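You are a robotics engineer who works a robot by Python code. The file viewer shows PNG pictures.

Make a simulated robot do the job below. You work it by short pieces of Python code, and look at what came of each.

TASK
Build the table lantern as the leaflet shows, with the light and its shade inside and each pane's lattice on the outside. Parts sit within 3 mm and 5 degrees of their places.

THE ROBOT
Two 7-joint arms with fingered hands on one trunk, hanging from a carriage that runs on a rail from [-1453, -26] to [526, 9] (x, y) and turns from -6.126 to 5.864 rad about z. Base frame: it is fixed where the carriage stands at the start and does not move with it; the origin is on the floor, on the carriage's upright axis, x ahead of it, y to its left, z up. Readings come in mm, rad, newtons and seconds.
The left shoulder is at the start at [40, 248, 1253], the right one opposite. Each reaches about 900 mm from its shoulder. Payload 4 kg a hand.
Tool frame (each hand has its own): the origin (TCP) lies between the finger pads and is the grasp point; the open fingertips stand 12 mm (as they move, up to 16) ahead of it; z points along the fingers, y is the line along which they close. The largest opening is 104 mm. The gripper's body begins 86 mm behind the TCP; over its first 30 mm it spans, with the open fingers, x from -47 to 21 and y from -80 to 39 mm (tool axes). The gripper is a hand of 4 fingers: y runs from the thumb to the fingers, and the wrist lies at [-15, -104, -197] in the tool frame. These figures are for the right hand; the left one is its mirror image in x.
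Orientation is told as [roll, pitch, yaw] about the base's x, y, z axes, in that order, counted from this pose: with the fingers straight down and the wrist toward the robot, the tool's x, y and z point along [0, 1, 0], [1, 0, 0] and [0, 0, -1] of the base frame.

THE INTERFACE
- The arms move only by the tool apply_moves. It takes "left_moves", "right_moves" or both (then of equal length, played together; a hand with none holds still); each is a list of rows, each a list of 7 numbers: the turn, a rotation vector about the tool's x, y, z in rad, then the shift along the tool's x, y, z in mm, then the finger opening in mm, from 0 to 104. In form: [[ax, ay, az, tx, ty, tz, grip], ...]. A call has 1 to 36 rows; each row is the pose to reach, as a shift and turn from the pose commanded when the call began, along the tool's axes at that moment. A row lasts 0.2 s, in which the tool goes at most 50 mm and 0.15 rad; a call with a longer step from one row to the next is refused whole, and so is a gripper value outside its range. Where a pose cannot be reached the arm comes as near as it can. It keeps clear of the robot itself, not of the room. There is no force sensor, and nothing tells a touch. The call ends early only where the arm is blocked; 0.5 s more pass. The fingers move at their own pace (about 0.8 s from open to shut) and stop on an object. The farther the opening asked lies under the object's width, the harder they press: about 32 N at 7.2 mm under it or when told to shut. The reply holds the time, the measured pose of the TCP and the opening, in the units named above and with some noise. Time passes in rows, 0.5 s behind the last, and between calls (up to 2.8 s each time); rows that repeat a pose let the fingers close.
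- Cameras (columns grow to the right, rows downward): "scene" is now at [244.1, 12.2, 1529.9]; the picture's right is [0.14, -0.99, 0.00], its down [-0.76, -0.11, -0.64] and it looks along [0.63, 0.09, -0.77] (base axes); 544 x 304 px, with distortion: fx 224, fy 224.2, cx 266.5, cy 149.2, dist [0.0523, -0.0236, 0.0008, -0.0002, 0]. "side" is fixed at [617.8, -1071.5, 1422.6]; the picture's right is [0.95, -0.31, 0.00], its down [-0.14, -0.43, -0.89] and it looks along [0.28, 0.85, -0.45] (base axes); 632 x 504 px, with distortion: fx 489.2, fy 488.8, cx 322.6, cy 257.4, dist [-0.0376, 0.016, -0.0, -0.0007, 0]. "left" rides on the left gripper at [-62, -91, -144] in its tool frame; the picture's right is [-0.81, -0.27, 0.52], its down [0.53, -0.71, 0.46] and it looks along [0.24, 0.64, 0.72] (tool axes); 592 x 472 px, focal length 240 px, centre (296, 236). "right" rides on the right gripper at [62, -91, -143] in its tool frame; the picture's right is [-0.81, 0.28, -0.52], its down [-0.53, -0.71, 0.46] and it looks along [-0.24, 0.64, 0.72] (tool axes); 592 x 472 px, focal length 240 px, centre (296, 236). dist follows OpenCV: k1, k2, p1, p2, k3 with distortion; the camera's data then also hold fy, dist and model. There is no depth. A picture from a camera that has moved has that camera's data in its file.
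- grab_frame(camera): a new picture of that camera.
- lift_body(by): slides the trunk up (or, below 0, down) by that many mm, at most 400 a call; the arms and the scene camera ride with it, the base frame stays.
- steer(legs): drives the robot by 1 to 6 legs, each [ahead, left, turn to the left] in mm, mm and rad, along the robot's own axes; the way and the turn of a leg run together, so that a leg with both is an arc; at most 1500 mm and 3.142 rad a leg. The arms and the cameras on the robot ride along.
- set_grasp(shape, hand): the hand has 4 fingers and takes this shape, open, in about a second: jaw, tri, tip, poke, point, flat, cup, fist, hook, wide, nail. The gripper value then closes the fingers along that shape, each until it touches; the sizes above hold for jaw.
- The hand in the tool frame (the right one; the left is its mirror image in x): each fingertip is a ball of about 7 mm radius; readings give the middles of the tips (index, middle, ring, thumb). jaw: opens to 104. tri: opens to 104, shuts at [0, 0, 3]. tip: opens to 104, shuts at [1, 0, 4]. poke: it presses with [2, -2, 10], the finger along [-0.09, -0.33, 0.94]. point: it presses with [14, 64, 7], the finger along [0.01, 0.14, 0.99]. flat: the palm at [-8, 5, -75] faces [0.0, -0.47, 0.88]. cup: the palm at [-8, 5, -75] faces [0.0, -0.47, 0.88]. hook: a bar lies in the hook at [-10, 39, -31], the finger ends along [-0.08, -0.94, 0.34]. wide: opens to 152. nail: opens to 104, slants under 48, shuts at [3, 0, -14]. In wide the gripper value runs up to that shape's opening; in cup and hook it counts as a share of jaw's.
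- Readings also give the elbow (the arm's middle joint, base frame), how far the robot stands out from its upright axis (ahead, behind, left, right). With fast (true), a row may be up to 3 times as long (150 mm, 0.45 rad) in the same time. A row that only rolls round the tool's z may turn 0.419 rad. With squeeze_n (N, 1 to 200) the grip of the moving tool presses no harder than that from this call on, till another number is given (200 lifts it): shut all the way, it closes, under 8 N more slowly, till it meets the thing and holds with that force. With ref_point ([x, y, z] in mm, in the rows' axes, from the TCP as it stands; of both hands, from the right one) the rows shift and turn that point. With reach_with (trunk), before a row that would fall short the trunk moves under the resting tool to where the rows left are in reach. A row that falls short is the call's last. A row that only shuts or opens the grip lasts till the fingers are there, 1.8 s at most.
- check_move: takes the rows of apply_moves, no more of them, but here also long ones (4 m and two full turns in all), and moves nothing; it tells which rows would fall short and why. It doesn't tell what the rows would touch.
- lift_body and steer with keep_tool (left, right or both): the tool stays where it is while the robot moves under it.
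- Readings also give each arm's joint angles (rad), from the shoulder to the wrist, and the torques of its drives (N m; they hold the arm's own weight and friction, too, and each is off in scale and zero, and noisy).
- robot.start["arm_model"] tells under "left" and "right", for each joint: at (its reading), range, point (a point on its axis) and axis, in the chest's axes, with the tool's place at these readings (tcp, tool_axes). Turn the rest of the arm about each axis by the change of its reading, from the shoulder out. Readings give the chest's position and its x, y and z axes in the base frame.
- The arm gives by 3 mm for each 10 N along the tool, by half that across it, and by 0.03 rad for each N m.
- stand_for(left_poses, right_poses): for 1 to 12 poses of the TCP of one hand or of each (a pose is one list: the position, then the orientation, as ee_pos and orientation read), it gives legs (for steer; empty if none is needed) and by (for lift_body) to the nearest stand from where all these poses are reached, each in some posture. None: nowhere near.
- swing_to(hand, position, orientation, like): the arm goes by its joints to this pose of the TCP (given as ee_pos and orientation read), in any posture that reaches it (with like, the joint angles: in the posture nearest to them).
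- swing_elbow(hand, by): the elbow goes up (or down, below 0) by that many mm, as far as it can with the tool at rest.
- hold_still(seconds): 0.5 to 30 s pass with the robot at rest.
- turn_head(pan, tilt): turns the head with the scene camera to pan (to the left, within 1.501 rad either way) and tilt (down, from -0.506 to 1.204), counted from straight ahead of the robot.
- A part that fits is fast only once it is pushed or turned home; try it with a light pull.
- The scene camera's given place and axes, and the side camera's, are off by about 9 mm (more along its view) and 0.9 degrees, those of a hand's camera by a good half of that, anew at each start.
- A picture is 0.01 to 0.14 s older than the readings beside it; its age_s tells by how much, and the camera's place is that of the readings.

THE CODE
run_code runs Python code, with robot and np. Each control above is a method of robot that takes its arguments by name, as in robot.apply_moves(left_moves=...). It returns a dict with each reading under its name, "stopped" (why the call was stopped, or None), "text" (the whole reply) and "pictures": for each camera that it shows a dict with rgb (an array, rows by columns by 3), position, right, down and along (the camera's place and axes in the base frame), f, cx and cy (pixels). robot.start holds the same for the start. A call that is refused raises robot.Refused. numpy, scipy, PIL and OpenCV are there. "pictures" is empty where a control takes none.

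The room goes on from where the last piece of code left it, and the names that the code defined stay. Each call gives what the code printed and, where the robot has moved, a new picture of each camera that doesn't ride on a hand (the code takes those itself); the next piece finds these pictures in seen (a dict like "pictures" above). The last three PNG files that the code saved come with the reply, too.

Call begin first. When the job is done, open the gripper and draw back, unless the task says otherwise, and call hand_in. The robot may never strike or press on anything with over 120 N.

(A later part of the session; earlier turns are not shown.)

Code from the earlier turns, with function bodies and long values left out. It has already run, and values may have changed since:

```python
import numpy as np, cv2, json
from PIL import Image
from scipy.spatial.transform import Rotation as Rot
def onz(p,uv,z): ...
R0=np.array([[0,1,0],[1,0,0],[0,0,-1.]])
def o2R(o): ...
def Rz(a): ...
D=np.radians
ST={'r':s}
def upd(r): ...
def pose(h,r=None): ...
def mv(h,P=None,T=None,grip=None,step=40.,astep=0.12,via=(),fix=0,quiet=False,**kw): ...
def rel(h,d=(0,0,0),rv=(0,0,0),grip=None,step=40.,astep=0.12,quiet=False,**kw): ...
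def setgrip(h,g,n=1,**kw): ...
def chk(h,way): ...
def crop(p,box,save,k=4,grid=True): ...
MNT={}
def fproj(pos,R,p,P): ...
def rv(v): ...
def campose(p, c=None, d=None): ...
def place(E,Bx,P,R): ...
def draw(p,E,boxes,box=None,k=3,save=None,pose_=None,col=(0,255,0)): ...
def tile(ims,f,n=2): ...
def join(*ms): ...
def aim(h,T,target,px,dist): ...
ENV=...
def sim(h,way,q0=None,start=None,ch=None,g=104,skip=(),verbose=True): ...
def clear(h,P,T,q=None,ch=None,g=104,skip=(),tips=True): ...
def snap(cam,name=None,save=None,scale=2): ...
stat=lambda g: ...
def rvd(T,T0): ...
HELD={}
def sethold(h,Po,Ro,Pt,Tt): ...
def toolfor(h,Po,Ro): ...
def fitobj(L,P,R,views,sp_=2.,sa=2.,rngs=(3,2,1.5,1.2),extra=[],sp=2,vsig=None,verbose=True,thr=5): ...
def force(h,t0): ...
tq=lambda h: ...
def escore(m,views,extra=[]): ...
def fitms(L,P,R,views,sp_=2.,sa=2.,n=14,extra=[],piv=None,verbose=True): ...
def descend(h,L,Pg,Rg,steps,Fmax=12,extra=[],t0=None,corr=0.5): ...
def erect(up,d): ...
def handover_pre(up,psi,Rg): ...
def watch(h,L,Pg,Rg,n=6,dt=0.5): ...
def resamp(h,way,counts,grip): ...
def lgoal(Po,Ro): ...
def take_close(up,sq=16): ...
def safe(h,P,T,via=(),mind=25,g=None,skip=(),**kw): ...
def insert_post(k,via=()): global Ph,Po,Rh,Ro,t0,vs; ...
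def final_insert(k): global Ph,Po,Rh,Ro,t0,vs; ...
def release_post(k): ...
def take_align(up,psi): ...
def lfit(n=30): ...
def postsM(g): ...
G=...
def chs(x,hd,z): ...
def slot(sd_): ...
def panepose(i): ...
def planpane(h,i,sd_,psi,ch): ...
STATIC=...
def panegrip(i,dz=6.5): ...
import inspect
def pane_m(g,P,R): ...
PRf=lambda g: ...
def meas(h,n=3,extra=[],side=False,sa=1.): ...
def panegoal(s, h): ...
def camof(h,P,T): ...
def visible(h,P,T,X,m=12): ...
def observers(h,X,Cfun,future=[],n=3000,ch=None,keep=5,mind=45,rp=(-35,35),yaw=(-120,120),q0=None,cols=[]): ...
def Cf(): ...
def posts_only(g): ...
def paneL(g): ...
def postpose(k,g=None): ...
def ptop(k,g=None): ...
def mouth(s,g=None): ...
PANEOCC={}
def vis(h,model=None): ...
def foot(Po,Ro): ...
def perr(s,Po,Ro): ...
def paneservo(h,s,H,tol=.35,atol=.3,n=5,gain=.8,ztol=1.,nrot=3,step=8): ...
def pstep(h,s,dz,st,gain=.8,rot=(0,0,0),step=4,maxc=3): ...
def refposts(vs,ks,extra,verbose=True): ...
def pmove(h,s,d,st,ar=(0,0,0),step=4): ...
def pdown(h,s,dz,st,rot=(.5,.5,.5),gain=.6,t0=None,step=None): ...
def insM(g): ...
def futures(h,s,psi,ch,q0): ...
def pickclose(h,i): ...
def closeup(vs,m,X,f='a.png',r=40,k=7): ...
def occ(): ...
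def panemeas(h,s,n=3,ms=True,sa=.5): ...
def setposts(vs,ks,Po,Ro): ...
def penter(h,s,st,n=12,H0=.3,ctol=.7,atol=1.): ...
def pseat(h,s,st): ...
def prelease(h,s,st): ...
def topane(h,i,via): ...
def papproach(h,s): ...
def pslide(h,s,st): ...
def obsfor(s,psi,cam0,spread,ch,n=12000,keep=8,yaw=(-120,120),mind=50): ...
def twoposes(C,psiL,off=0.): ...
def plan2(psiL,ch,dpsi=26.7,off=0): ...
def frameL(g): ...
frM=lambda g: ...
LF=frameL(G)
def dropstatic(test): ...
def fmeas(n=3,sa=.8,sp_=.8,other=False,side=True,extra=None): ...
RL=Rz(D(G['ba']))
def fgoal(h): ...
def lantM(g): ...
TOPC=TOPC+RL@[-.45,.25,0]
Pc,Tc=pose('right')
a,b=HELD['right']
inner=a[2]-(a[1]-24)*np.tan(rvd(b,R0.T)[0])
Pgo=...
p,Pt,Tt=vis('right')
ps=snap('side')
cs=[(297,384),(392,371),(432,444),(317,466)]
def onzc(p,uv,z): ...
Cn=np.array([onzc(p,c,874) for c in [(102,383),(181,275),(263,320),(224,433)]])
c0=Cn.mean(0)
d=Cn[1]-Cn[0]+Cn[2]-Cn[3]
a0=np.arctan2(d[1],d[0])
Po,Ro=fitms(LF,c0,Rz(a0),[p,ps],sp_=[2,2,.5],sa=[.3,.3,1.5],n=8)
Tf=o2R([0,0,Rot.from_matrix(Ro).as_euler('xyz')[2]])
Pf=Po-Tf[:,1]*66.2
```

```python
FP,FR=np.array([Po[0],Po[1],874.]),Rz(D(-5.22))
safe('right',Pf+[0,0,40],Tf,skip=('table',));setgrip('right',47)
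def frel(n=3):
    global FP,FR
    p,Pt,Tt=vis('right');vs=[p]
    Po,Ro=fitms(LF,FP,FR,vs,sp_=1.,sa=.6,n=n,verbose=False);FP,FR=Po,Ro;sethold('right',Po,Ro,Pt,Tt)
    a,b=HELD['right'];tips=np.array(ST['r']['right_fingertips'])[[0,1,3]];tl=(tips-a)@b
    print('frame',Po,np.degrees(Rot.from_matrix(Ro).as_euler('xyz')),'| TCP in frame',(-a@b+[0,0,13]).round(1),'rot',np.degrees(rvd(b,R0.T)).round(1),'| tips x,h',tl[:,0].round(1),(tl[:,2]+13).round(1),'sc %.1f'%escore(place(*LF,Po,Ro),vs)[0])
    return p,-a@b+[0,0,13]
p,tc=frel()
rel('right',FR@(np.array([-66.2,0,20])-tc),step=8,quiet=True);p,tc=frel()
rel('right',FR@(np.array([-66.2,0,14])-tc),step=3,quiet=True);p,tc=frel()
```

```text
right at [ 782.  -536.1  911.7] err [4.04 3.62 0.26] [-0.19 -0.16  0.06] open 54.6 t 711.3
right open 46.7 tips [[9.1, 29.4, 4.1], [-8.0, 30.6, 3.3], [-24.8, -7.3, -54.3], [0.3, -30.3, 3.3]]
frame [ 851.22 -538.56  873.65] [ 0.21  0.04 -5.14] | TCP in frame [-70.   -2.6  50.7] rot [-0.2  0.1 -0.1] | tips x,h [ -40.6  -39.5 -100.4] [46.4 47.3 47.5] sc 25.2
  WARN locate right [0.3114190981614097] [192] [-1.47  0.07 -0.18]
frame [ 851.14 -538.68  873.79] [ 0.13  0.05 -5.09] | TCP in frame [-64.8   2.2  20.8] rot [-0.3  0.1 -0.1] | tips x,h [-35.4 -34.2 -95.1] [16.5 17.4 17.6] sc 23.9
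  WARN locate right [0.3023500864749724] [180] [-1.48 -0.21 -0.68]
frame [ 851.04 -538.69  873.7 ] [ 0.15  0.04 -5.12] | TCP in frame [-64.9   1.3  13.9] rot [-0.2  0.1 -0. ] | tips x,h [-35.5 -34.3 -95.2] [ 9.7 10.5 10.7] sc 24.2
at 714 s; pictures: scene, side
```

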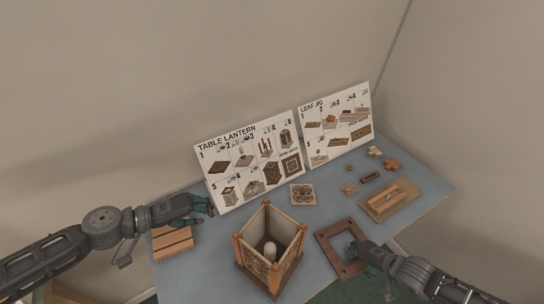

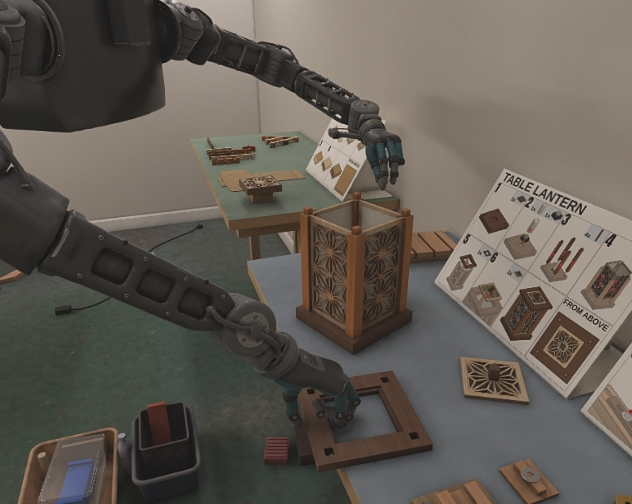

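```python
rel('right',[0,-.7,-2.6],step=2,quiet=True);p,tc=frel(n=2)
def dragstep(d):
    global FP
    gap=max(0,tc[0]+30-(-40.3))
    rel('right',-FR[:,0]*d+[0,0,11.2-tc[2]],step=3,quiet=True);FP=FP-FR[:,0]*max(0,d-gap)
dragstep(12);p,tc=frel(n=5)
dragstep(10);p,tc=frel(n=5)
draw(p,*place(*LF,FP,FR),box=(150,130,400,380),k=4,save='a.png');
```

```text
WARN locate right [0.32011516177118265] [175] [-0.86 -0.29  0.33]
frame [ 851.17 -538.66  873.48] [ 0.16  0.   -5.13] | TCP in frame [-65.2   0.3  12.2] rot [-0.2  0.1 -0.1] | tips x,h [-35.8 -34.6 -95.5] [7.9 8.8 9. ] sc 24.0
  WARN locate right [0.37046010941776475] [158] [-1.45 -0.82 -0.96]
frame [ 845.74 -538.11  873.98] [ 0.11  0.07 -5.05] | TCP in frame [-71.4  -0.4  10.9] rot [-0.   0.2 -0.1] | tips x,h [ -40.5  -40.5 -101.7] [6.8 6.5 7.7] sc 23.4
  WARN locate right [0.3910800796316304] [158] [-1.57 -0.08 -0.19]
frame [ 834.96 -537.14  873.75] [ 0.13  0.07 -5.31] | TCP in frame [-69.7  -0.6  10.9] rot [-0.   0.1  0.1] | tips x,h [ -40.4  -40.5 -100. ] [6.3 7.1 7.6] sc 24.2
at 718 s; pictures: scene, side, a.png
```

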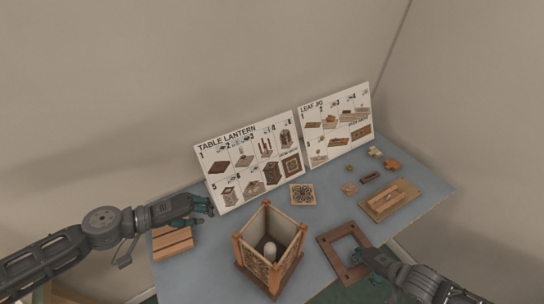

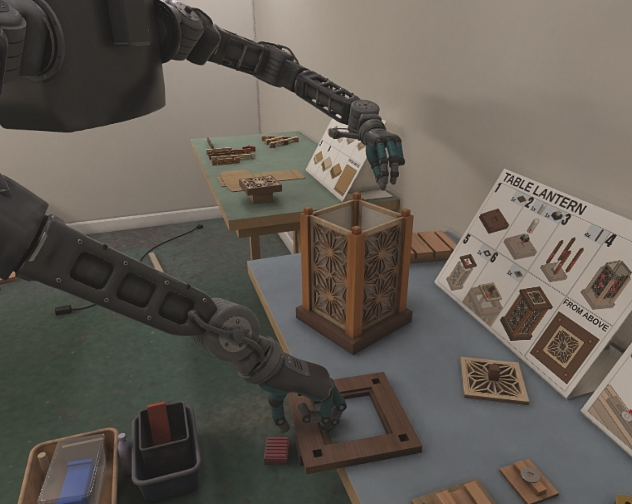

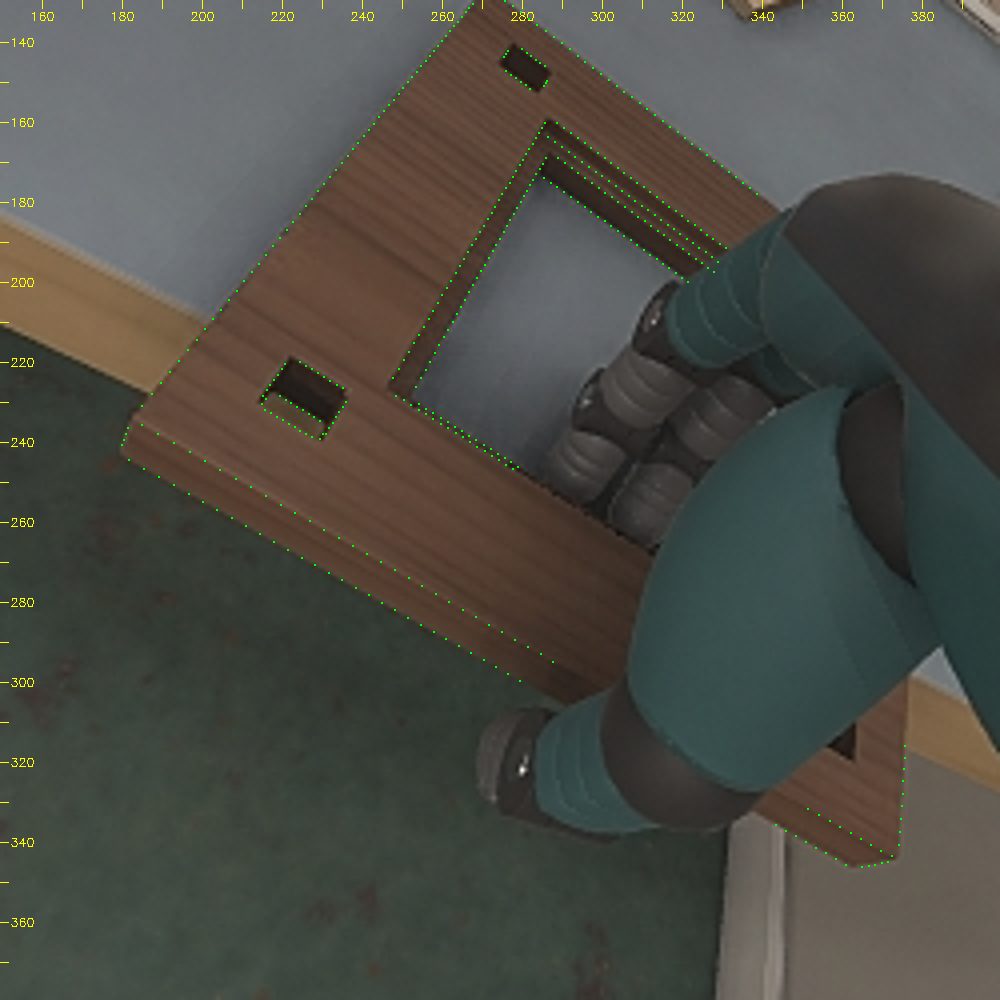

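```python
e1=onzc(p,(150,183.5),861);e2=onzc(p,(200,209),861);e3=onzc(p,(378,299),861);print(e1,e2,e3)
EX=np.interp(-FP[1],[-e2[1],-e3[1]],[e2[0],e3[0]]);print('edge x',EX,'centre inside',FP[0]-EX)
d=FP[0]-EX-26
if 0<d<16:
    dragstep(d*.6);p,tc=frel(n=4);d=FP[0]-EX-26
    if d>1: dragstep(d);p,tc=frel(n=4)
print('centre inside',FP[0]-EX)
```

```text
[ 791.36 -406.11  861.  ] [ 791.75 -444.06  861.  ] [ 794.52 -632.72  861.  ]
edge x 793.1139334191172 centre inside 41.84583531187525
  WARN locate right [0.4111760941791587] [161] [-1.17 -1.13 -0.78]
frame [ 824.81 -536.47  873.82] [ 0.02 -0.   -5.4 ] | TCP in frame [-70.3  -1.2  10.5] rot [-0.3  0.   0.2] | tips x,h [ -41.   -40.6 -100.6] [5.9 7.6 7.4] sc 23.8
  WARN locate right [0.403486033655853] [162] [-0.99 -0.3   0.14]
frame [ 819.52 -536.54  873.75] [ 0.07  0.   -4.98] | TCP in frame [-71.1  -0.8  12.3] rot [-0.2  0.1 -0.1] | tips x,h [ -39.3  -40.3 -101.5] [7.7 8.5 9.1] sc 23.3
centre inside 26.408490396904426
at 720 s; pictures: scene, side
```

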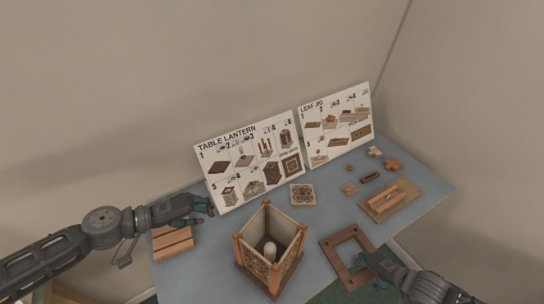

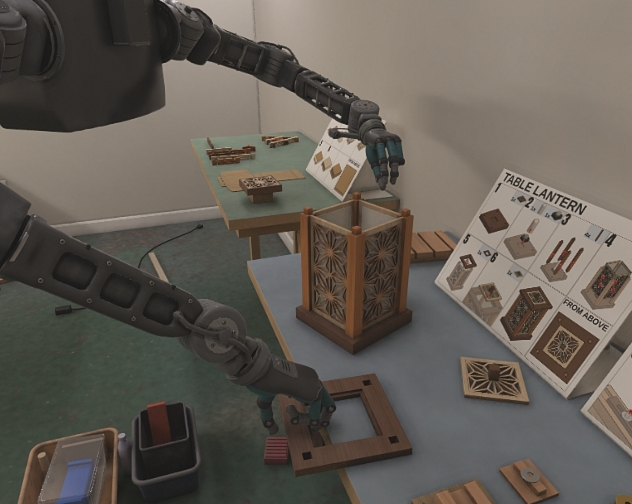

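```python
rel('right',FR@[3.6,.4,0],step=2,quiet=True);p,tc=frel(n=2)
t0=tq('right')
rel('right',FR@[-67.3-tc[0],0,9.5-tc[2]],rv=FR[:,1]*D(3.6),step=1.5,astep=.02,quiet=True);p,tc=frel(n=2);print(force('right',t0))
rel('right',FR@[(-67.3-tc[0])*.7,0,7.5-tc[2]],step=1.5,quiet=True);p,tc=frel(n=2);print(force('right',t0))
```

```text
WARN locate right [0.4340078147665323] [163] [-1.42 -0.61 -0.61]
frame [ 819.1  -536.31  873.73] [ 0.05 -0.04 -5.04] | TCP in frame [-66.9  -0.   11.7] rot [-0.3  0.1 -0.1] | tips x,h [-35.1 -36.4 -97.2] [7.  8.5 8.5] sc 23.6
  WARN locate right [0.395550890221902] [144] [-1.29 -0.9  -0.07]
frame [ 818.8  -536.32  873.89] [ 0.07  0.09 -5.09] | TCP in frame [-66.7   1.1   8.5] rot [-3.6  0.3  0.1] | tips x,h [-35.2 -36.4 -97.1] [2.  3.7 7.2] sc 24.9
[-0.3  -0.18  0.43]
  WARN locate right [0.3543776636633987] [133] [-1.27 -0.37  0.73]
frame [ 818.3  -536.4   873.87] [ 0.15  0.06 -5.06] | TCP in frame [-67.2   0.5   8.3] rot [-3.6  0.3  0. ] | tips x,h [-35.7 -36.9 -97.6] [1.7 3.4 6.9] sc 23.6
[-1.99  0.04  2.45]
at 722 s; pictures: scene, side
```

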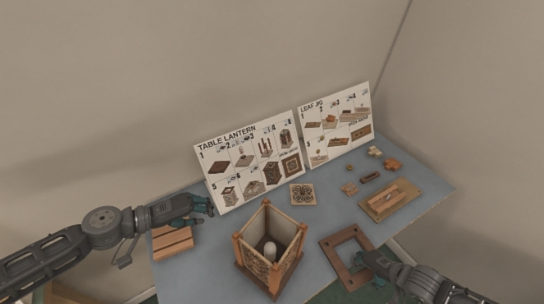

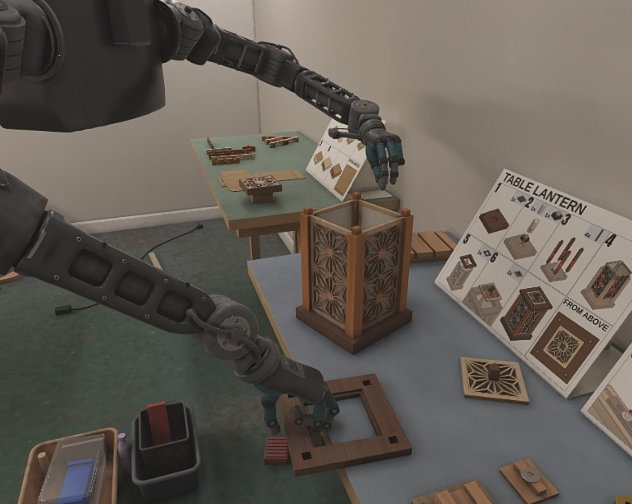

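```python
setgrip('right',40);p,tc=frel(n=2)
setgrip('right',0,n=2,squeeze_n=16);p,tc=frel(n=3);print(force('right',t0))
rel('right',[0,0,4],rv=-FR[:,1]*D(1.5),step=2,astep=.01,quiet=True);fs=fmeas(side=False,sa=1,n=3)
rel('right',[0,0,5],rv=-FR[:,1]*D(1.),step=2,astep=.01,quiet=True);fs=fmeas(side=False,sa=1,n=3)
```

```text
right open 39.5 tips [[7.1, 27.5, 4.2], [-8.9, 27.1, 4.5], [-24.8, -7.3, -54.3], [0.1, -27.5, 2.7]]
  WARN locate right [0.38914709509709855] [132] [-1.59 -0.87  0.03]
frame [ 818.47 -536.27  873.85] [ 0.14  0.08 -5.06] | TCP in frame [-67.1  -0.1   7.6] rot [-3.6  0.4  0. ] | tips x,h [-40.  -40.4 -94.8] [1.7 1.5 6.6] sc 23.8
right open 33.3 tips [[9.2, 23.7, 3.7], [-7.9, 23.9, 4.2], [-24.7, -6.2, -62.4], [0.1, -24.8, 3.9]]
  WARN locate right [0.37290030348569675] [131] [-1.36 -0.85  0.31]
frame [ 817.06 -536.06  874.02] [ 0.04  0.09 -5.14] | TCP in frame [-65.9  -0.4   7.4] rot [-3.5  0.3  0.1] | tips x,h [-42.5 -42.3 -90.9] [2.2 1.8 5. ] sc 24.4
[-0.65 -0.1   1.34]
  WARN locate right [0.4255073708476254] [153] [-1.64 -0.75 -0.26]
frame [ 818.05 -534.6   876.46] tilt [ 0.57  0.83 -4.92] | inhand [ 0.48 65.79 -7.49] [-1.73  0.65 -0.19] | tips x,h [-42.4 -42.3 -89.2] [3.1 2.8 5.4] 725.7
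  WARN locate right [0.4217134789959001] [171] [-1.41 -1.46 -1.56]
frame [ 818.42 -535.51  882.6 ] tilt [ 0.77 -0.32 -4.97] | inhand [ 0.44 65.83 -7.33] [-1.62  0.65 -0.14] | tips x,h [-42.4 -42.3 -89.2] [3.1 2.8 5.4] 726.9
at 727 s; pictures: scene, side
```

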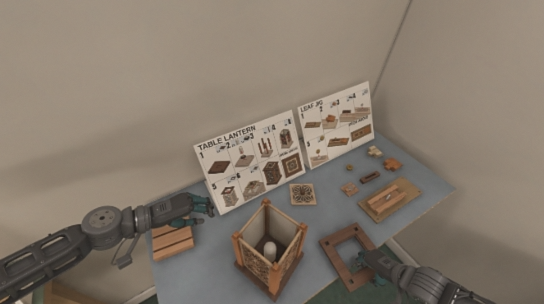

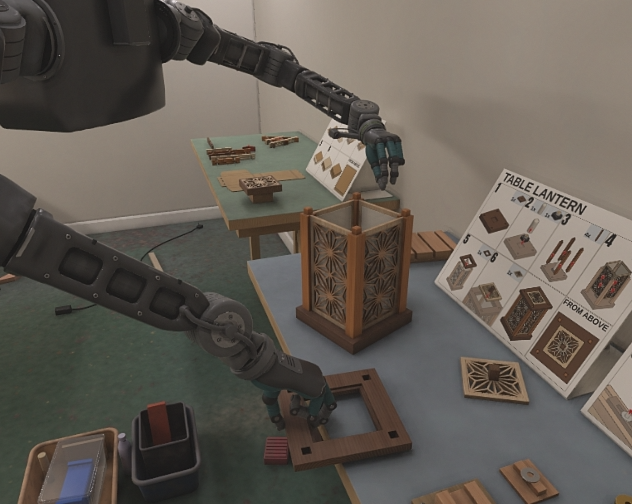

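```python
def fin(**kw):
    fs=fmeas(side=False,sa=.5,n=2,**kw);a,b=HELD['right'];th=np.tan(rvd(b,R0.T)[0])
    print('     in-hand z at fingers %.2f, at thumb %.2f, open %.1f'%(a[2]-(a[1]-24)*th,a[2]-(a[1]+24)*th,ST['r']['right_opening']));return fs
import contextlib,io
def q_(f,*a,**k):
    with contextlib.redirect_stdout(io.StringIO()) as s_: r=f(*a,**k)
    return r,s_.getvalue()
def finq():
    fs,s_=q_(fin);print(ST['r']['time_s'],s_.strip().split('\n')[-1].strip(),'z %.1f'%fs[1][2],np.degrees(rvd(HELD['right'][1],R0.T)).round(2));return fs
rel('right',[0,0,5],step=3,quiet=True);fs=finq()
rel('right',[105,0,0],step=12,quiet=True);fs=finq()
Pc,Tc=pose('right')
for k in range(4):
    mv('right',Pc,Tc,via=[(Pc+[0,0,20],None),(Pc+[0,0,20],None),(Pc+[0,0,2],None),(Pc+[0,-15,20],None),(Pc+[10,0,20],None),(Pc+[0,0,4],None)],step=25,quiet=True);fs=finq()
    if ST['r']['right_opening']<25: break
    upd(robot.hold_still(seconds=2));fs=finq()
```

```text
727.8 in-hand z at fingers -6.11, at thumb -4.77, open 33.3 z 887.6 [-1.59  0.63 -0.14]
730.1 in-hand z at fingers -5.97, at thumb -4.79, open 33.3 z 887.5 [-1.4   0.6  -0.21]
731.9 in-hand z at fingers -5.82, at thumb -4.88, open 33.3 z 889.3 [-1.12  0.69 -0.26]
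733.9 in-hand z at fingers -5.33, at thumb -4.89, open 32.7 z 888.1 [-0.53  2.43  1.04]
735.7 in-hand z at fingers -5.26, at thumb -5.18, open 32.3 z 883.9 [-0.09  2.71 -1.14]
737.7 in-hand z at fingers -5.55, at thumb -5.05, open 32.9 z 884.8 [-0.61  1.27  0.31]
739.5 in-hand z at fingers -5.49, at thumb -5.11, open 33.0 z 885.7 [-0.46  1.03  0.63]
741.5 in-hand z at fingers -5.51, at thumb -5.25, open 33.0 z 885.0 [-0.32  1.13 -0.49]
743.2 in-hand z at fingers -5.29, at thumb -5.21, open 33.0 z 886.0 [-0.1   1.   -0.85]
745.2 in-hand z at fingers -5.28, at thumb -5.20, open 33.0 z 885.7 [-0.09  1.06  0.19]
at 745 s; pictures: scene, side
```

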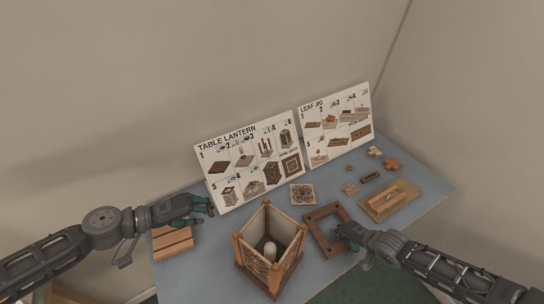

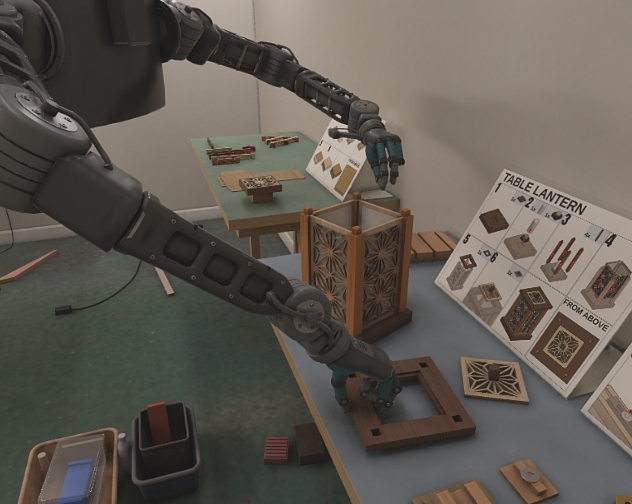

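```python
PANEOCC['right']=LF
Pc,Tc=pose('right');Pgo,Tgo=toolfor('right',*fgoal(32))
def gripok():
    a,b=HELD['right'];return ST['r']['right_opening']>30 and a[2]-(a[1]-24)*np.tan(rvd(b,R0.T)[0])<-4.
mv('right',Pc+[0,0,100],Tc,step=15,quiet=True);fs=finq()
if gripok():
    safe('right',np.array([Pc[0],Pc[1],Pgo[2]+6]),Tc,g=38,skip=('table',),step=20);fs=finq()
if gripok():
    Pgo,Tgo=toolfor('right',*fgoal(32));safe('right',Pgo,Tgo,via=[((Pgo+pose('right')[0])/2+[0,0,4],o2R(D([0,0,10])))],g=38,mind=10,step=20,astep=.05)
    fs=fmeas(other=True,side=True,sa=.8,n=4,extra=occ())
    tile([draw(v,*join(place(*LF,*fs[1:3]),stat(G)),box=b_,k=3) for v,b_ in zip(fs[0],[(120,100,400,400),(280,60,560,300),(260,120,460,320)])],'a.png',2)
```

```text
746.9 in-hand z at fingers -5.13, at thumb -5.20, open 33.0 z 983.5 [0.08 1.07 0.36]
right at [ 860.1 -533.  1142.6] err [-0.9  2.3 -1.6] [ 0.01  0.06 -0.  ] open 33.0 t 749.1
749.1 in-hand z at fingers -4.97, at thumb -5.32, open 33.0 z 1146.2 [ 0.41  0.99 -0.44]
right at [ 885.4 -297.7 1133.6] err [-1.22 -2.8   1.49] [ 0.31 -0.32  0.14] open 32.2 t 752.0
  WARN locate left [0.22023095503971882] [566] [ 1.25 -0.75  0.51]
frame [ 947.32 -272.27 1136.1 ] tilt [ 1.78  1.53 22.71] | inhand [-0.13 66.61 -2.84] [1.53 3.01 0.06] | tips x,h [-42.7 -42.8 -89.4] [4.6 4.1 4.5] 752.0
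at 752 s; pictures: scene, side, a.png
```

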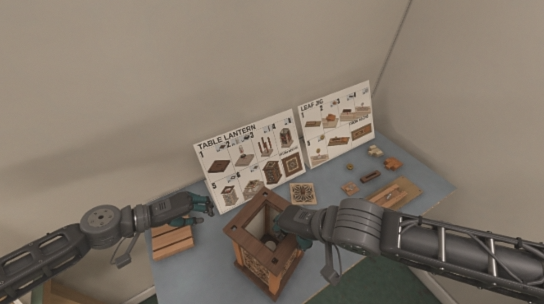

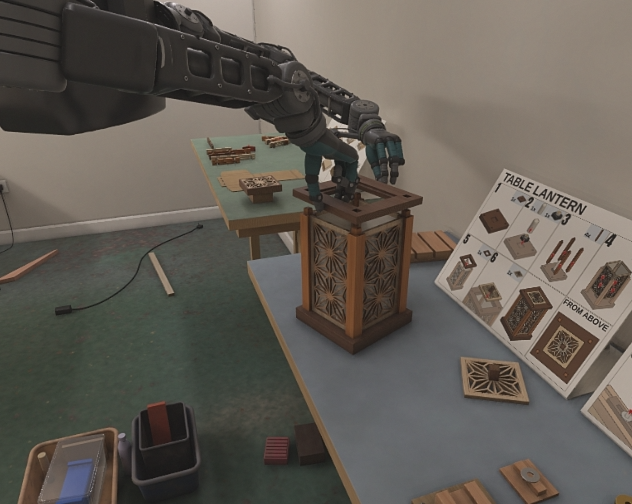

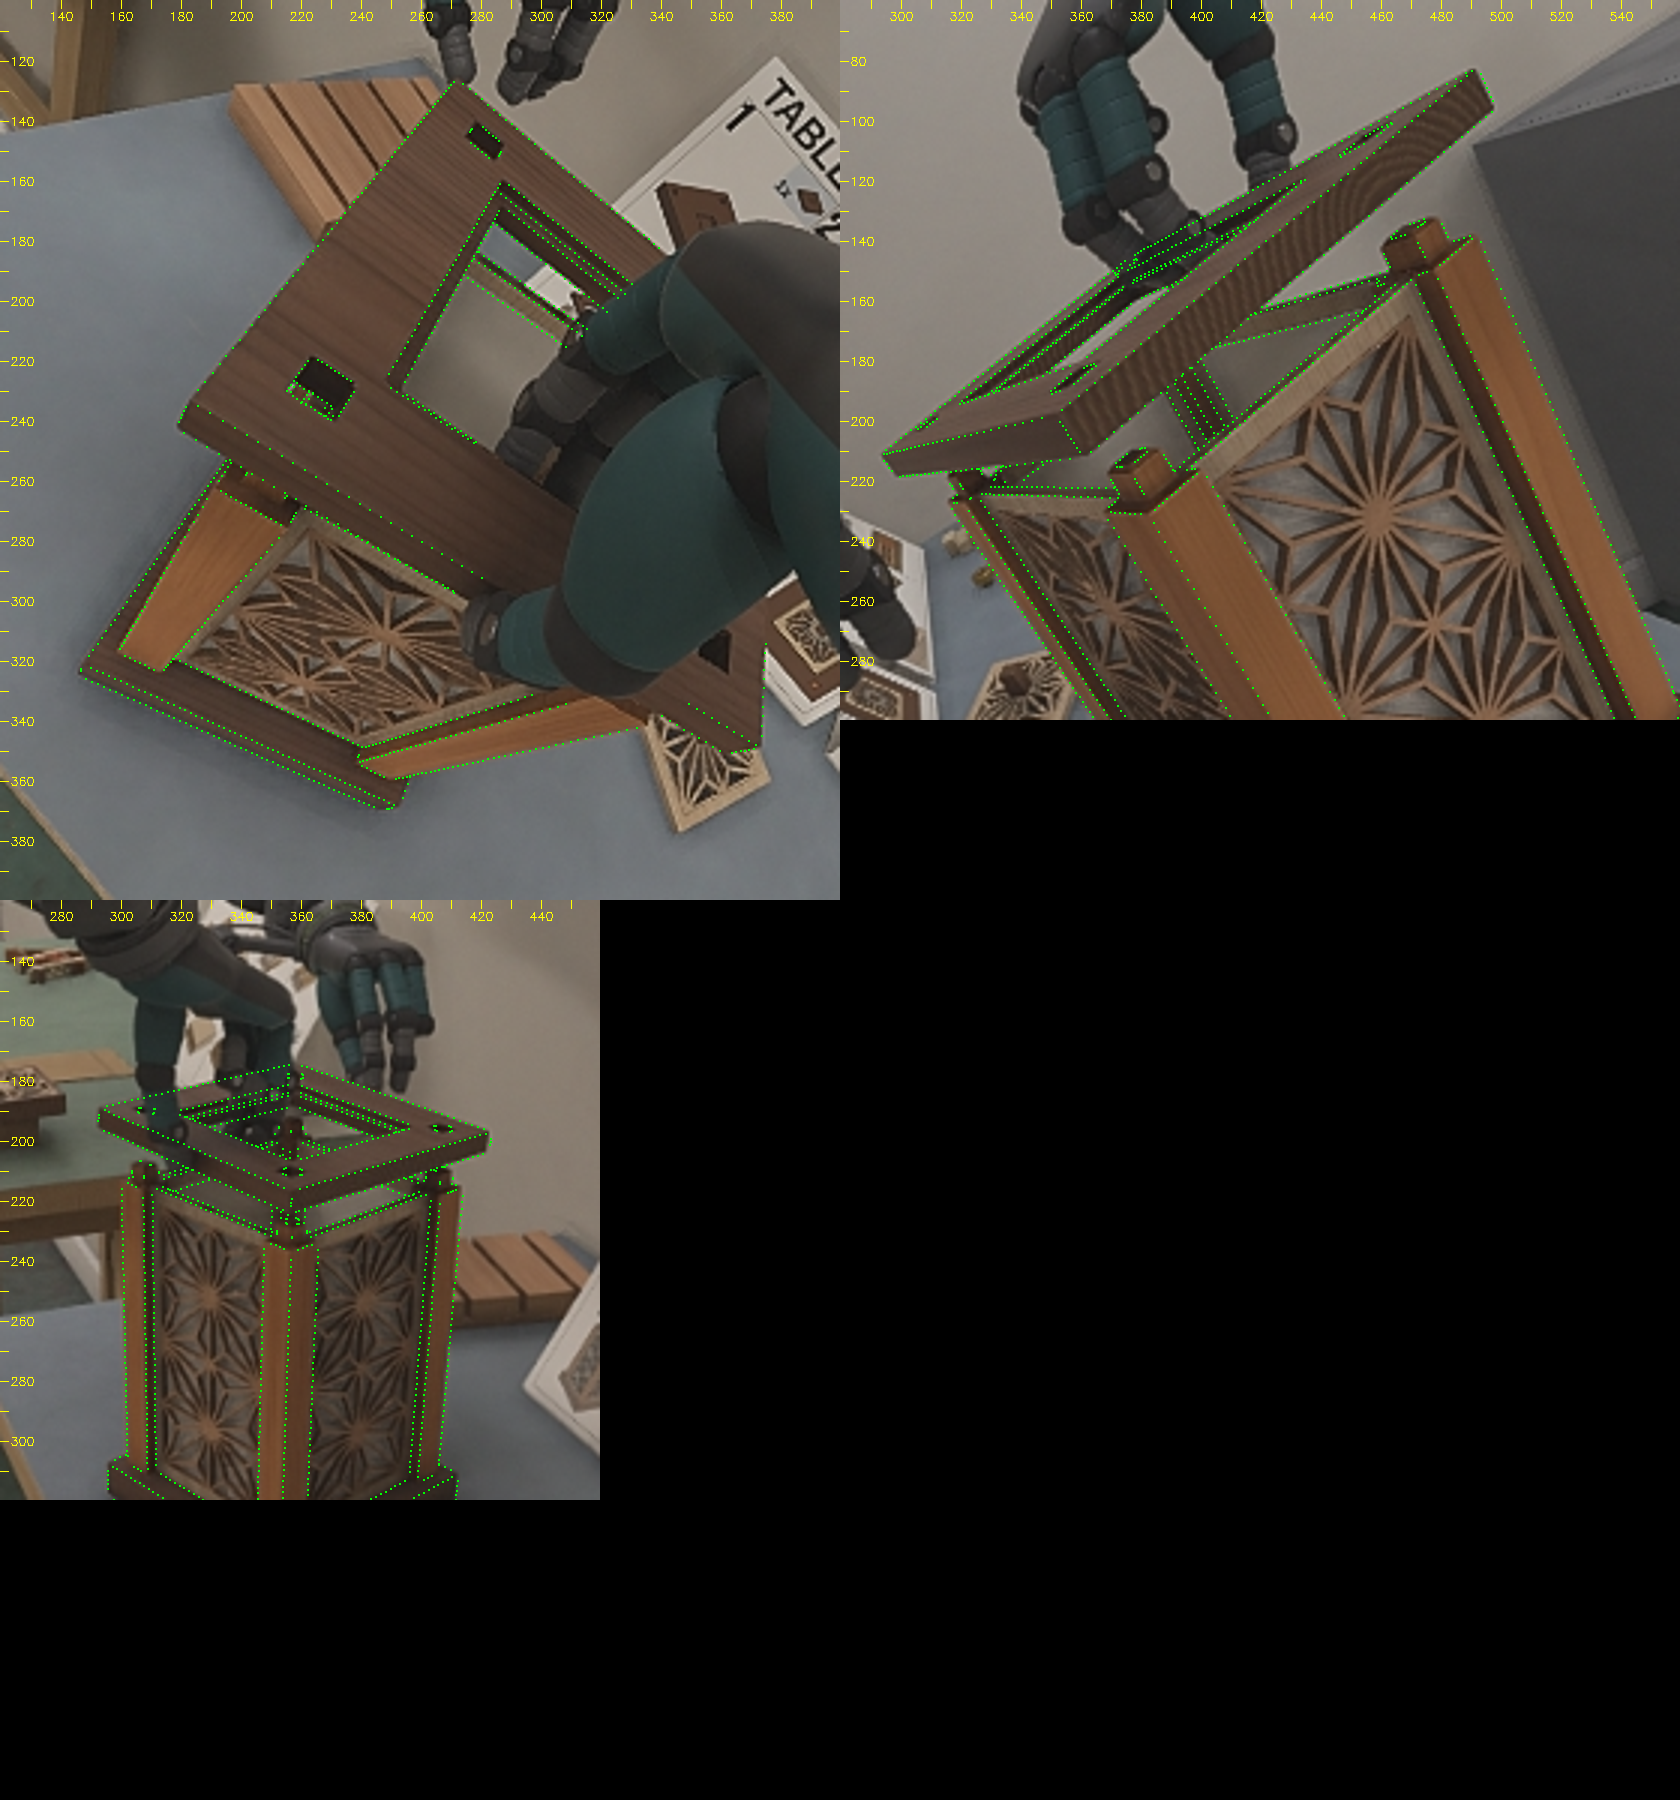

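```python
HO=np.array([[64,64,0],[64,-64,0],[-64,-64,0],[-64,64,0.]])
def fm(n=2,sa=.7):
    fs,s_=q_(fmeas,other=True,side=True,sa=sa,n=n,sp_=.6,extra=occ());vs,Po,Ro,Pt,Tt=fs
    E=np.array([RL.T@(Po+Ro@(h_+[0,0,-G['fh']])-TOPC)-h_ for h_ in HO]);a=np.degrees(RL.T@rvd(Ro,RL));aa,b=HELD['right']
    print('t',ST['r']['time_s'],'ctr',E.mean(0),'rot',a,'maxerr %.1f'%np.abs(E[:,:2]).max(),'h',E[:,2].round(1),'grip z %.2f'%(aa[2]-(aa[1]-24)*np.tan(rvd(b,R0.T)[0])),np.degrees(rvd(b,R0.T)).round(1))
    return vs,Po,Ro,Pt,Tt,E,a
def fstep(fs,dz,gain=.8,rot=(.8,.8,.8),step=4,pitch=0.):
    vs,Po,Ro,Pt,Tt,E,a=fs;c=E.mean(0);ar=-RL@D((a-[0,pitch,0])*np.array(rot));C=Po-Ro[:,2]*G['fh']
    e=RL@np.array([-c[0]*gain,-c[1]*gain,-dz]);rel('right',e+(rv(ar)@(Pt-C)-(Pt-C)),ar,step=step,astep=.02,quiet=True);return fm()
fs=fm()
fs=fstep(fs,fs[5][:,2].mean()-18,gain=1,rot=(1,1,1),step=6)
fs=fstep(fs,fs[5][:,2].min()-14.5)
```

```text
t 752.0 ctr [ 2.64  1.58 27.85] rot [ 1.78  1.52 -0.65] maxerr 3.4 h [28.1 24.2 27.6 31.5] grip z -3.98 [1.5 3.  0.1]
t 752.9 ctr [-2.3   1.02 20.  ] rot [ 0.31 -0.23  0.58] maxerr 2.9 h [20.6 19.9 19.4 20.1] grip z -3.86 [ 1.6  3.  -0. ]
t 753.8 ctr [ 0.24  0.83 15.25] rot [-0.04 -0.16  0.05] maxerr 0.9 h [15.4 15.5 15.1 15. ] grip z -4.56 [1.7 3.  0. ]
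at 754 s; pictures: scene, side
```

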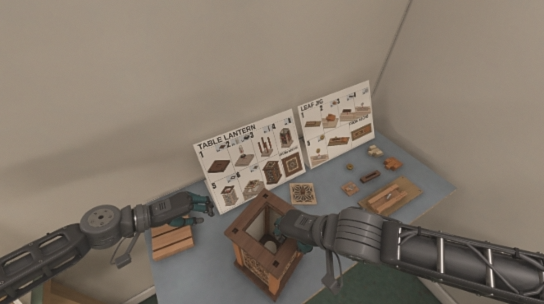

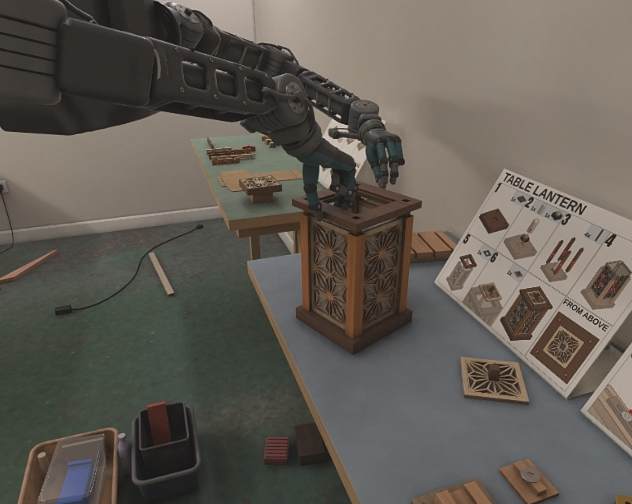

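```python
t0=None
for k in range(5):
    E=fs[5];hm=E[:,2].min();er=np.abs(E[:,:2]).max()
    if hm>13.6: dz=hm-13.0
    elif er<1.2 or hm<11: dz=2.5
    else: dz=0
    fs=fstep(fs,dz,gain=.7 if hm>11 else .3,rot=(.5,.5,.7) if hm>11 else (0,0,0),step=3)
    if t0 is None: t0=tq('right')
    F=force('right',t0);print('   F',F.round(1))
    if F[2]>4 or fs[5][:,2].max()<8: break
```

```text
t 754.3 ctr [-0.28 -0.67 13.3 ] rot [-1.46 -0.36 -0.63] maxerr 1.4 h [12.1 15.3 14.5 11.3] grip z -4.85 [1.2 1.6 0.6]
   F [-0. -0. -0.]
t 754.8 ctr [ 0.56 -2.39 12.61] rot [-1.2  -0.32 -0.99] maxerr 3.5 h [11.6 14.3 13.6 10.9] grip z -4.42 [1.1 1.3 0.9]
   F [ 0.9  0.1 -1.5]
t 755.2 ctr [-0.2  -0.58 10.74] rot [-0.22 -0.37 -0.49] maxerr 1.1 h [10.9 11.4 10.6 10.1] grip z -5.38 [1.1 2.1 0.5]
   F [ 1.1  0.  -0.7]
t 755.7 ctr [-0.42 -0.3   8.31] rot [-2.03 -0.67 -0.42] maxerr 0.9 h [ 6.8 11.3  9.8  5.3] grip z -5.38 [0.8 0.3 0.5]
   F [ 0.4 -0.2  0.5]
t 756.2 ctr [ 0.1  -0.37  6.37] rot [-2.79 -1.11 -0.37] maxerr 0.8 h [ 4.5 10.7  8.2  2. ] grip z -5.25 [ 0.5 -0.5  0.5]
   F [ 0.9  0.1 -0.1]
at 756 s; pictures: scene, side
```

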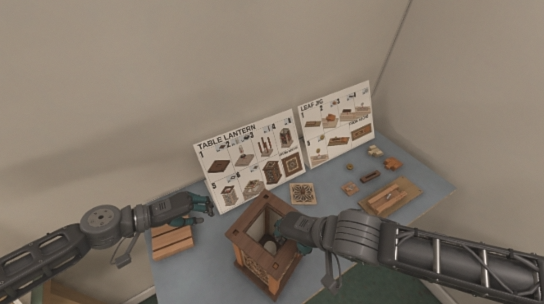

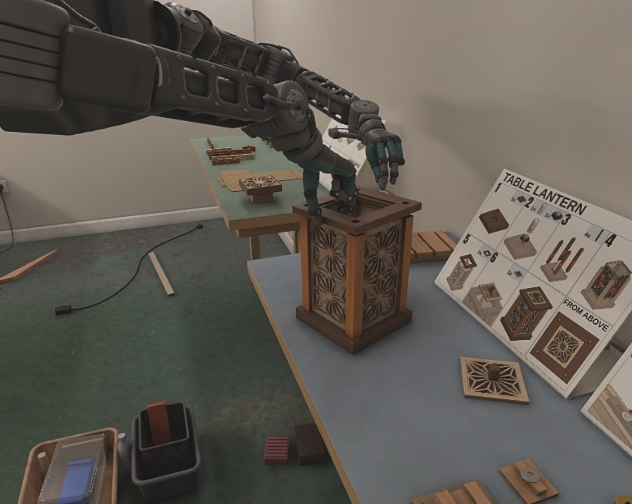

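```python
def fmove(fs,d,ar,piv,step=2):
    vs,Po,Ro,Pt,Tt,E,a=fs;ar=RL@D(np.array(ar,float));C=Po+Ro@np.array(piv,float)
    rel('right',RL@np.array(d,float)+(rv(ar)@(Pt-C)-(Pt-C)),ar,step=step,astep=.015,quiet=True);f_=fm();print('   F',force('right',t0).round(1));return f_
fs=fmove(fs,[-.3,.7,0],[1.5,.6,.4],[-64,0,-13])
vs=fs[0];ims=[]
for v in vs:
    u=fproj(*campose(v),v,ptop(2)+[0,0,8]);ims.append(draw(v,*join(place(*LF,*fs[1:3]),stat(G)),k=10,box=(u[0]-30,u[1]-30,u[0]+30,u[1]+30)))
tile(ims,'a.png',3)
```

```text
t 756.9 ctr [-0.39 -0.17  4.06] rot [ 0.06  0.29 -0.14] maxerr 0.6 h [3.8 3.7 4.3 4.5] grip z -5.20 [0.9 0.9 0.7]
   F [ 1.7  0.  -1. ]
at 757 s; pictures: scene, side, a.png
```

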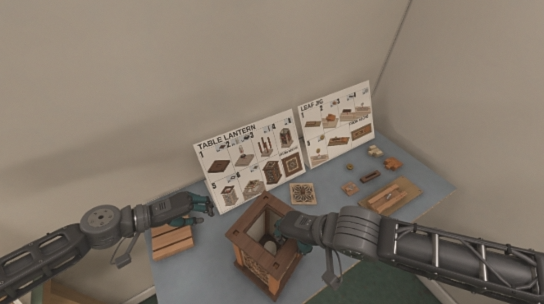

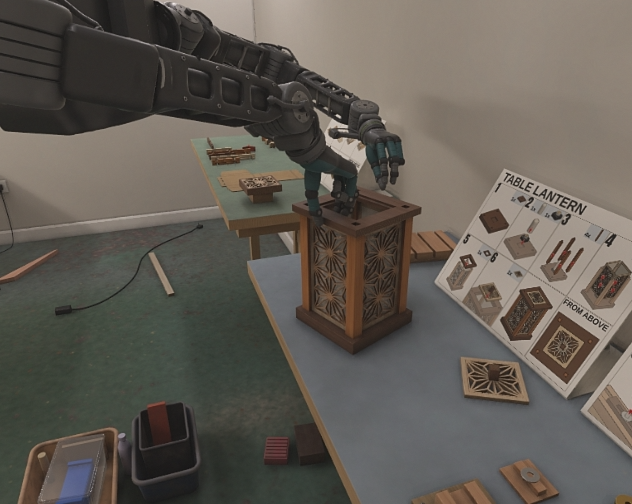

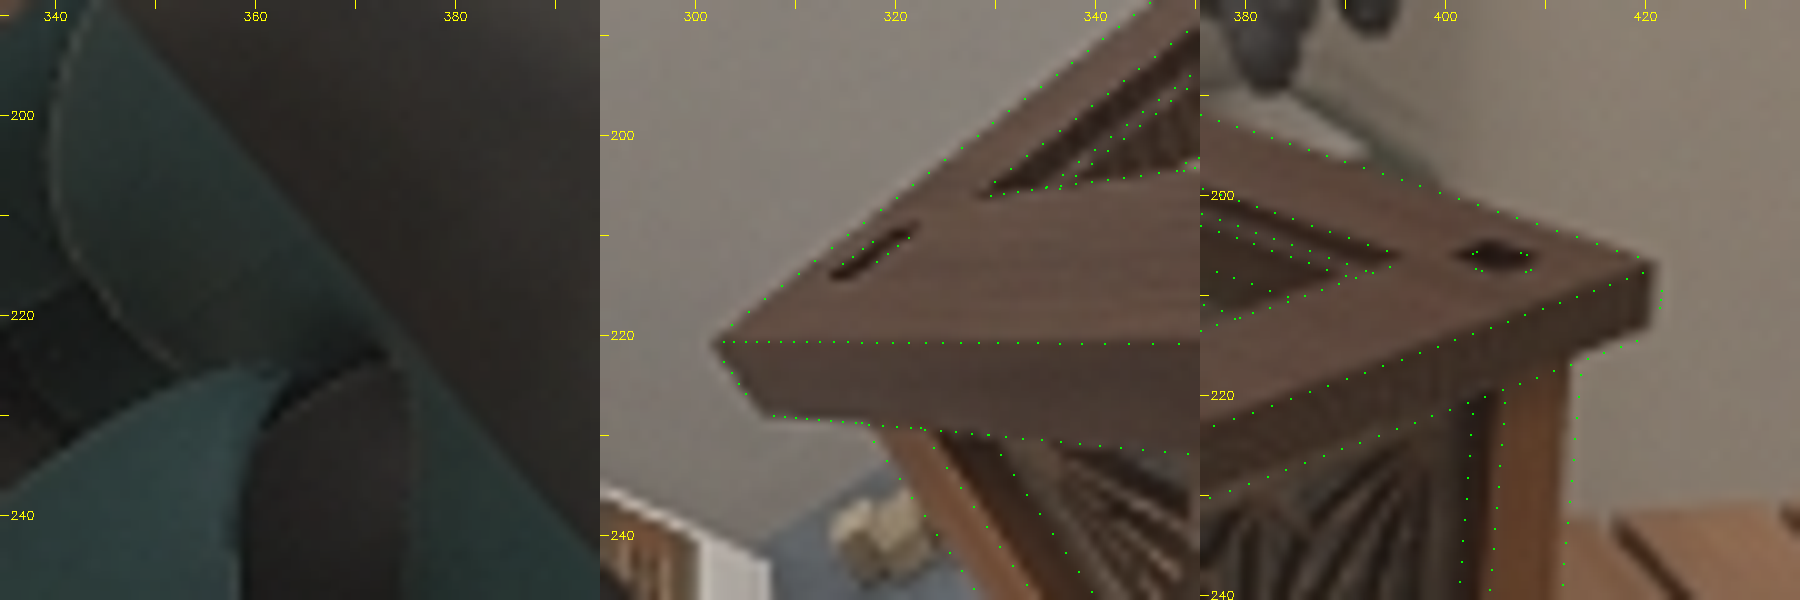

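```python
for dz in[2.5,2,1.5,1.5]:
    fs=fmove(fs,[0,0,-dz],[0,0,0],[0,0,0])
    if force('right',t0)[2]>4: break
```

```text
t 757.6 ctr [-0.32 -0.01  3.23] rot [-0.19 -0.05 -0.15] maxerr 0.5 h [3.1 3.5 3.4 3. ] grip z -5.43 [0.7 0.7 0.7]
   F [ 0.6 -0.1 -0.4]
t 758.1 ctr [ 0.13 -0.04  1.19] rot [-0.13 -0.06 -0.05] maxerr 0.2 h [1.1 1.4 1.3 1. ] grip z -4.64 [0.7 0.7 0.6]
   F [ 0.9 -0.4  0.3]
t 758.4 ctr [0.41 0.1  0.38] rot [ 0.   -0.03 -0.03] maxerr 0.4 h [0.4 0.4 0.3 0.3] grip z -4.45 [0.8 0.9 0.6]
   F [2.5 0.2 1. ]
t 759.0 ctr [ 0.45 -0.14  0.44] rot [-0.04 -0.02  0.04] maxerr 0.5 h [0.4 0.5 0.5 0.4] grip z -5.01 [0.8 0.9 0.5]
   F [ 1.3 -0.6  4.7]
at 759 s; pictures: scene, side
```

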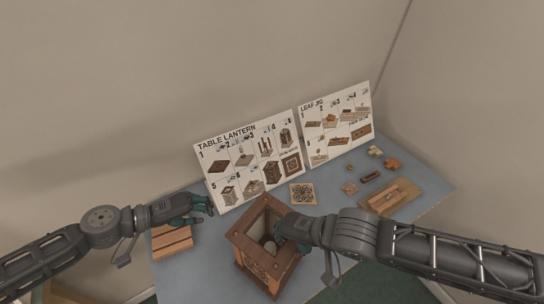

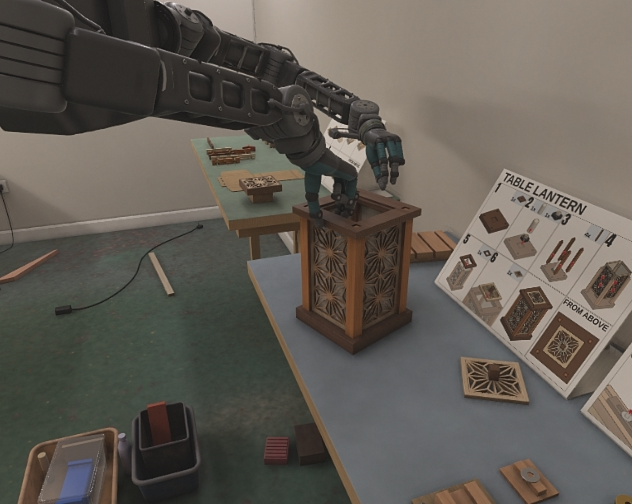

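```python
rel('right',[0,0,1.],quiet=True);setgrip('right',44);setgrip('right',52)
rel('right',[0,0,50],step=10);PANEOCC.clear()
FT=[fs[1],fs[2]]
def topM(g): return place(*frameL(g),*FT)
STATIC.append(topM)
vs=[vis('right')[0],vis('left')[0],snap('side')]
Po,Ro=fitobj(LF,*FT,vs,sp_=1,sa=.5,extra=occ());FT[:]=[Po,Ro];print(RL.T@(Po-TOPC),np.degrees(RL.T@rvd(Ro,RL)))
ENV['top']=(Po-[0,0,6.5],Ro,np.array([85,85,6.5]))
# look down through the window
Tv=o2R(D([0,32,-10]));Pv=aim('right',Tv,TOPC+[0,0,-100],(215,300),330);print(Pv,camof('right',Pv,Tv)[0]-TOPC)
for o_ in([0,35,0],[-20,35,0],[-23,33,10],[-25,30,0]):
    Tv=o2R(D(o_));Pv=TOPC+[0,0,230]-Tv@MNT['right'][0];print(o_,Pv,visible('right',Pv,Tv,[TOPC+[a,b,z] for a in(-50,50) for b in(-50,50) for z in(0,-200)]),clear('right',Pv,Tv,None,g=52))
```

```text
right open 44.1 tips [[9.1, 28.1, 3.8], [-8.5, 29.0, 4.0], [-24.9, -6.7, -57.3], [0.7, -30.3, 2.8]]
right open 50.4 tips [[8.7, 32.1, 4.1], [-8.9, 32.7, 3.8], [-25.1, -7.4, -56.3], [1.0, -34.2, 3.1]]
right at [ 884.6 -300.  1152.1] err [-0.9  0.1  0.4] [0. 0. 0.] open 50.4 t 762.7
x=-0.10(0.07) y=0.04(0.07) z=0.10(0.05) a=-0.01(0.05) b=0.03(0.05) c=0.01(0.06)
n [470 658 400] med [0.14 0.22 0.23]
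[ 0.37 -0.05 13.63] [-0.04  0.01  0.04]
[1012.25 -315.18 1145.22] [ 76.04  21.16 220.42]
[0, 35, 0] [ 938.15 -336.95 1154.93] False (14.9, 'top', 'hand1')
[-20, 35, 0] [ 955.34 -382.24 1179.49] True (44.1, 'top', 'hand0')
[-23, 33, 10] [ 982.99 -383.1  1184.79] True (53.1, 'top', 'hand0')
[-25, 30, 0] [ 972.9  -391.72 1189.43] False (62.7, 'top', 'hand0')
at 763 s; pictures: scene, side
```

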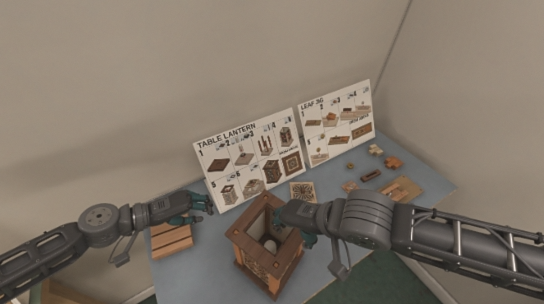

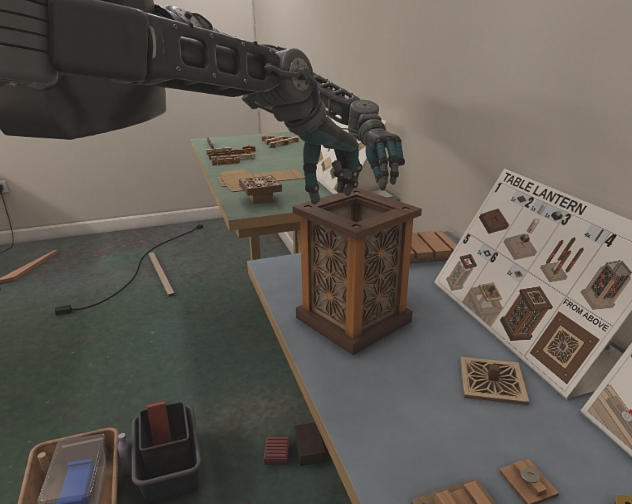

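```python
Tv=o2R(D([-23,33,10]));Pv=TOPC+[0,0,235]-Tv@MNT['right'][0]
safe('right',Pv,Tv,via=[(pose('right')[0]+[0,0,40],None)],mind=15)
p,Pt,Tt=vis('right');print(p['inf']['med'],p['inf']['d'])
u=fproj(*campose(p),p,TOPC)
Image.fromarray(crop(p,[int(u[0]-130),int(u[1]-130),int(u[0]+130),int(u[1]+130)],None,4)).save('a.png')
draw(p,*stat(G),box=(0,0,592,472),k=2,save='b.png');
```

```text
right at [ 980.5 -383.5 1189.3] err [2.49 0.4  0.49] [-0.25 -0.34  0.06] open 50.4 t 764.6
[0.20097712645342874] [[ 1.82 -0.6   0.71 -0.    0.    0.  ]]
at 765 s; pictures: scene, side, a.png, b.png
```

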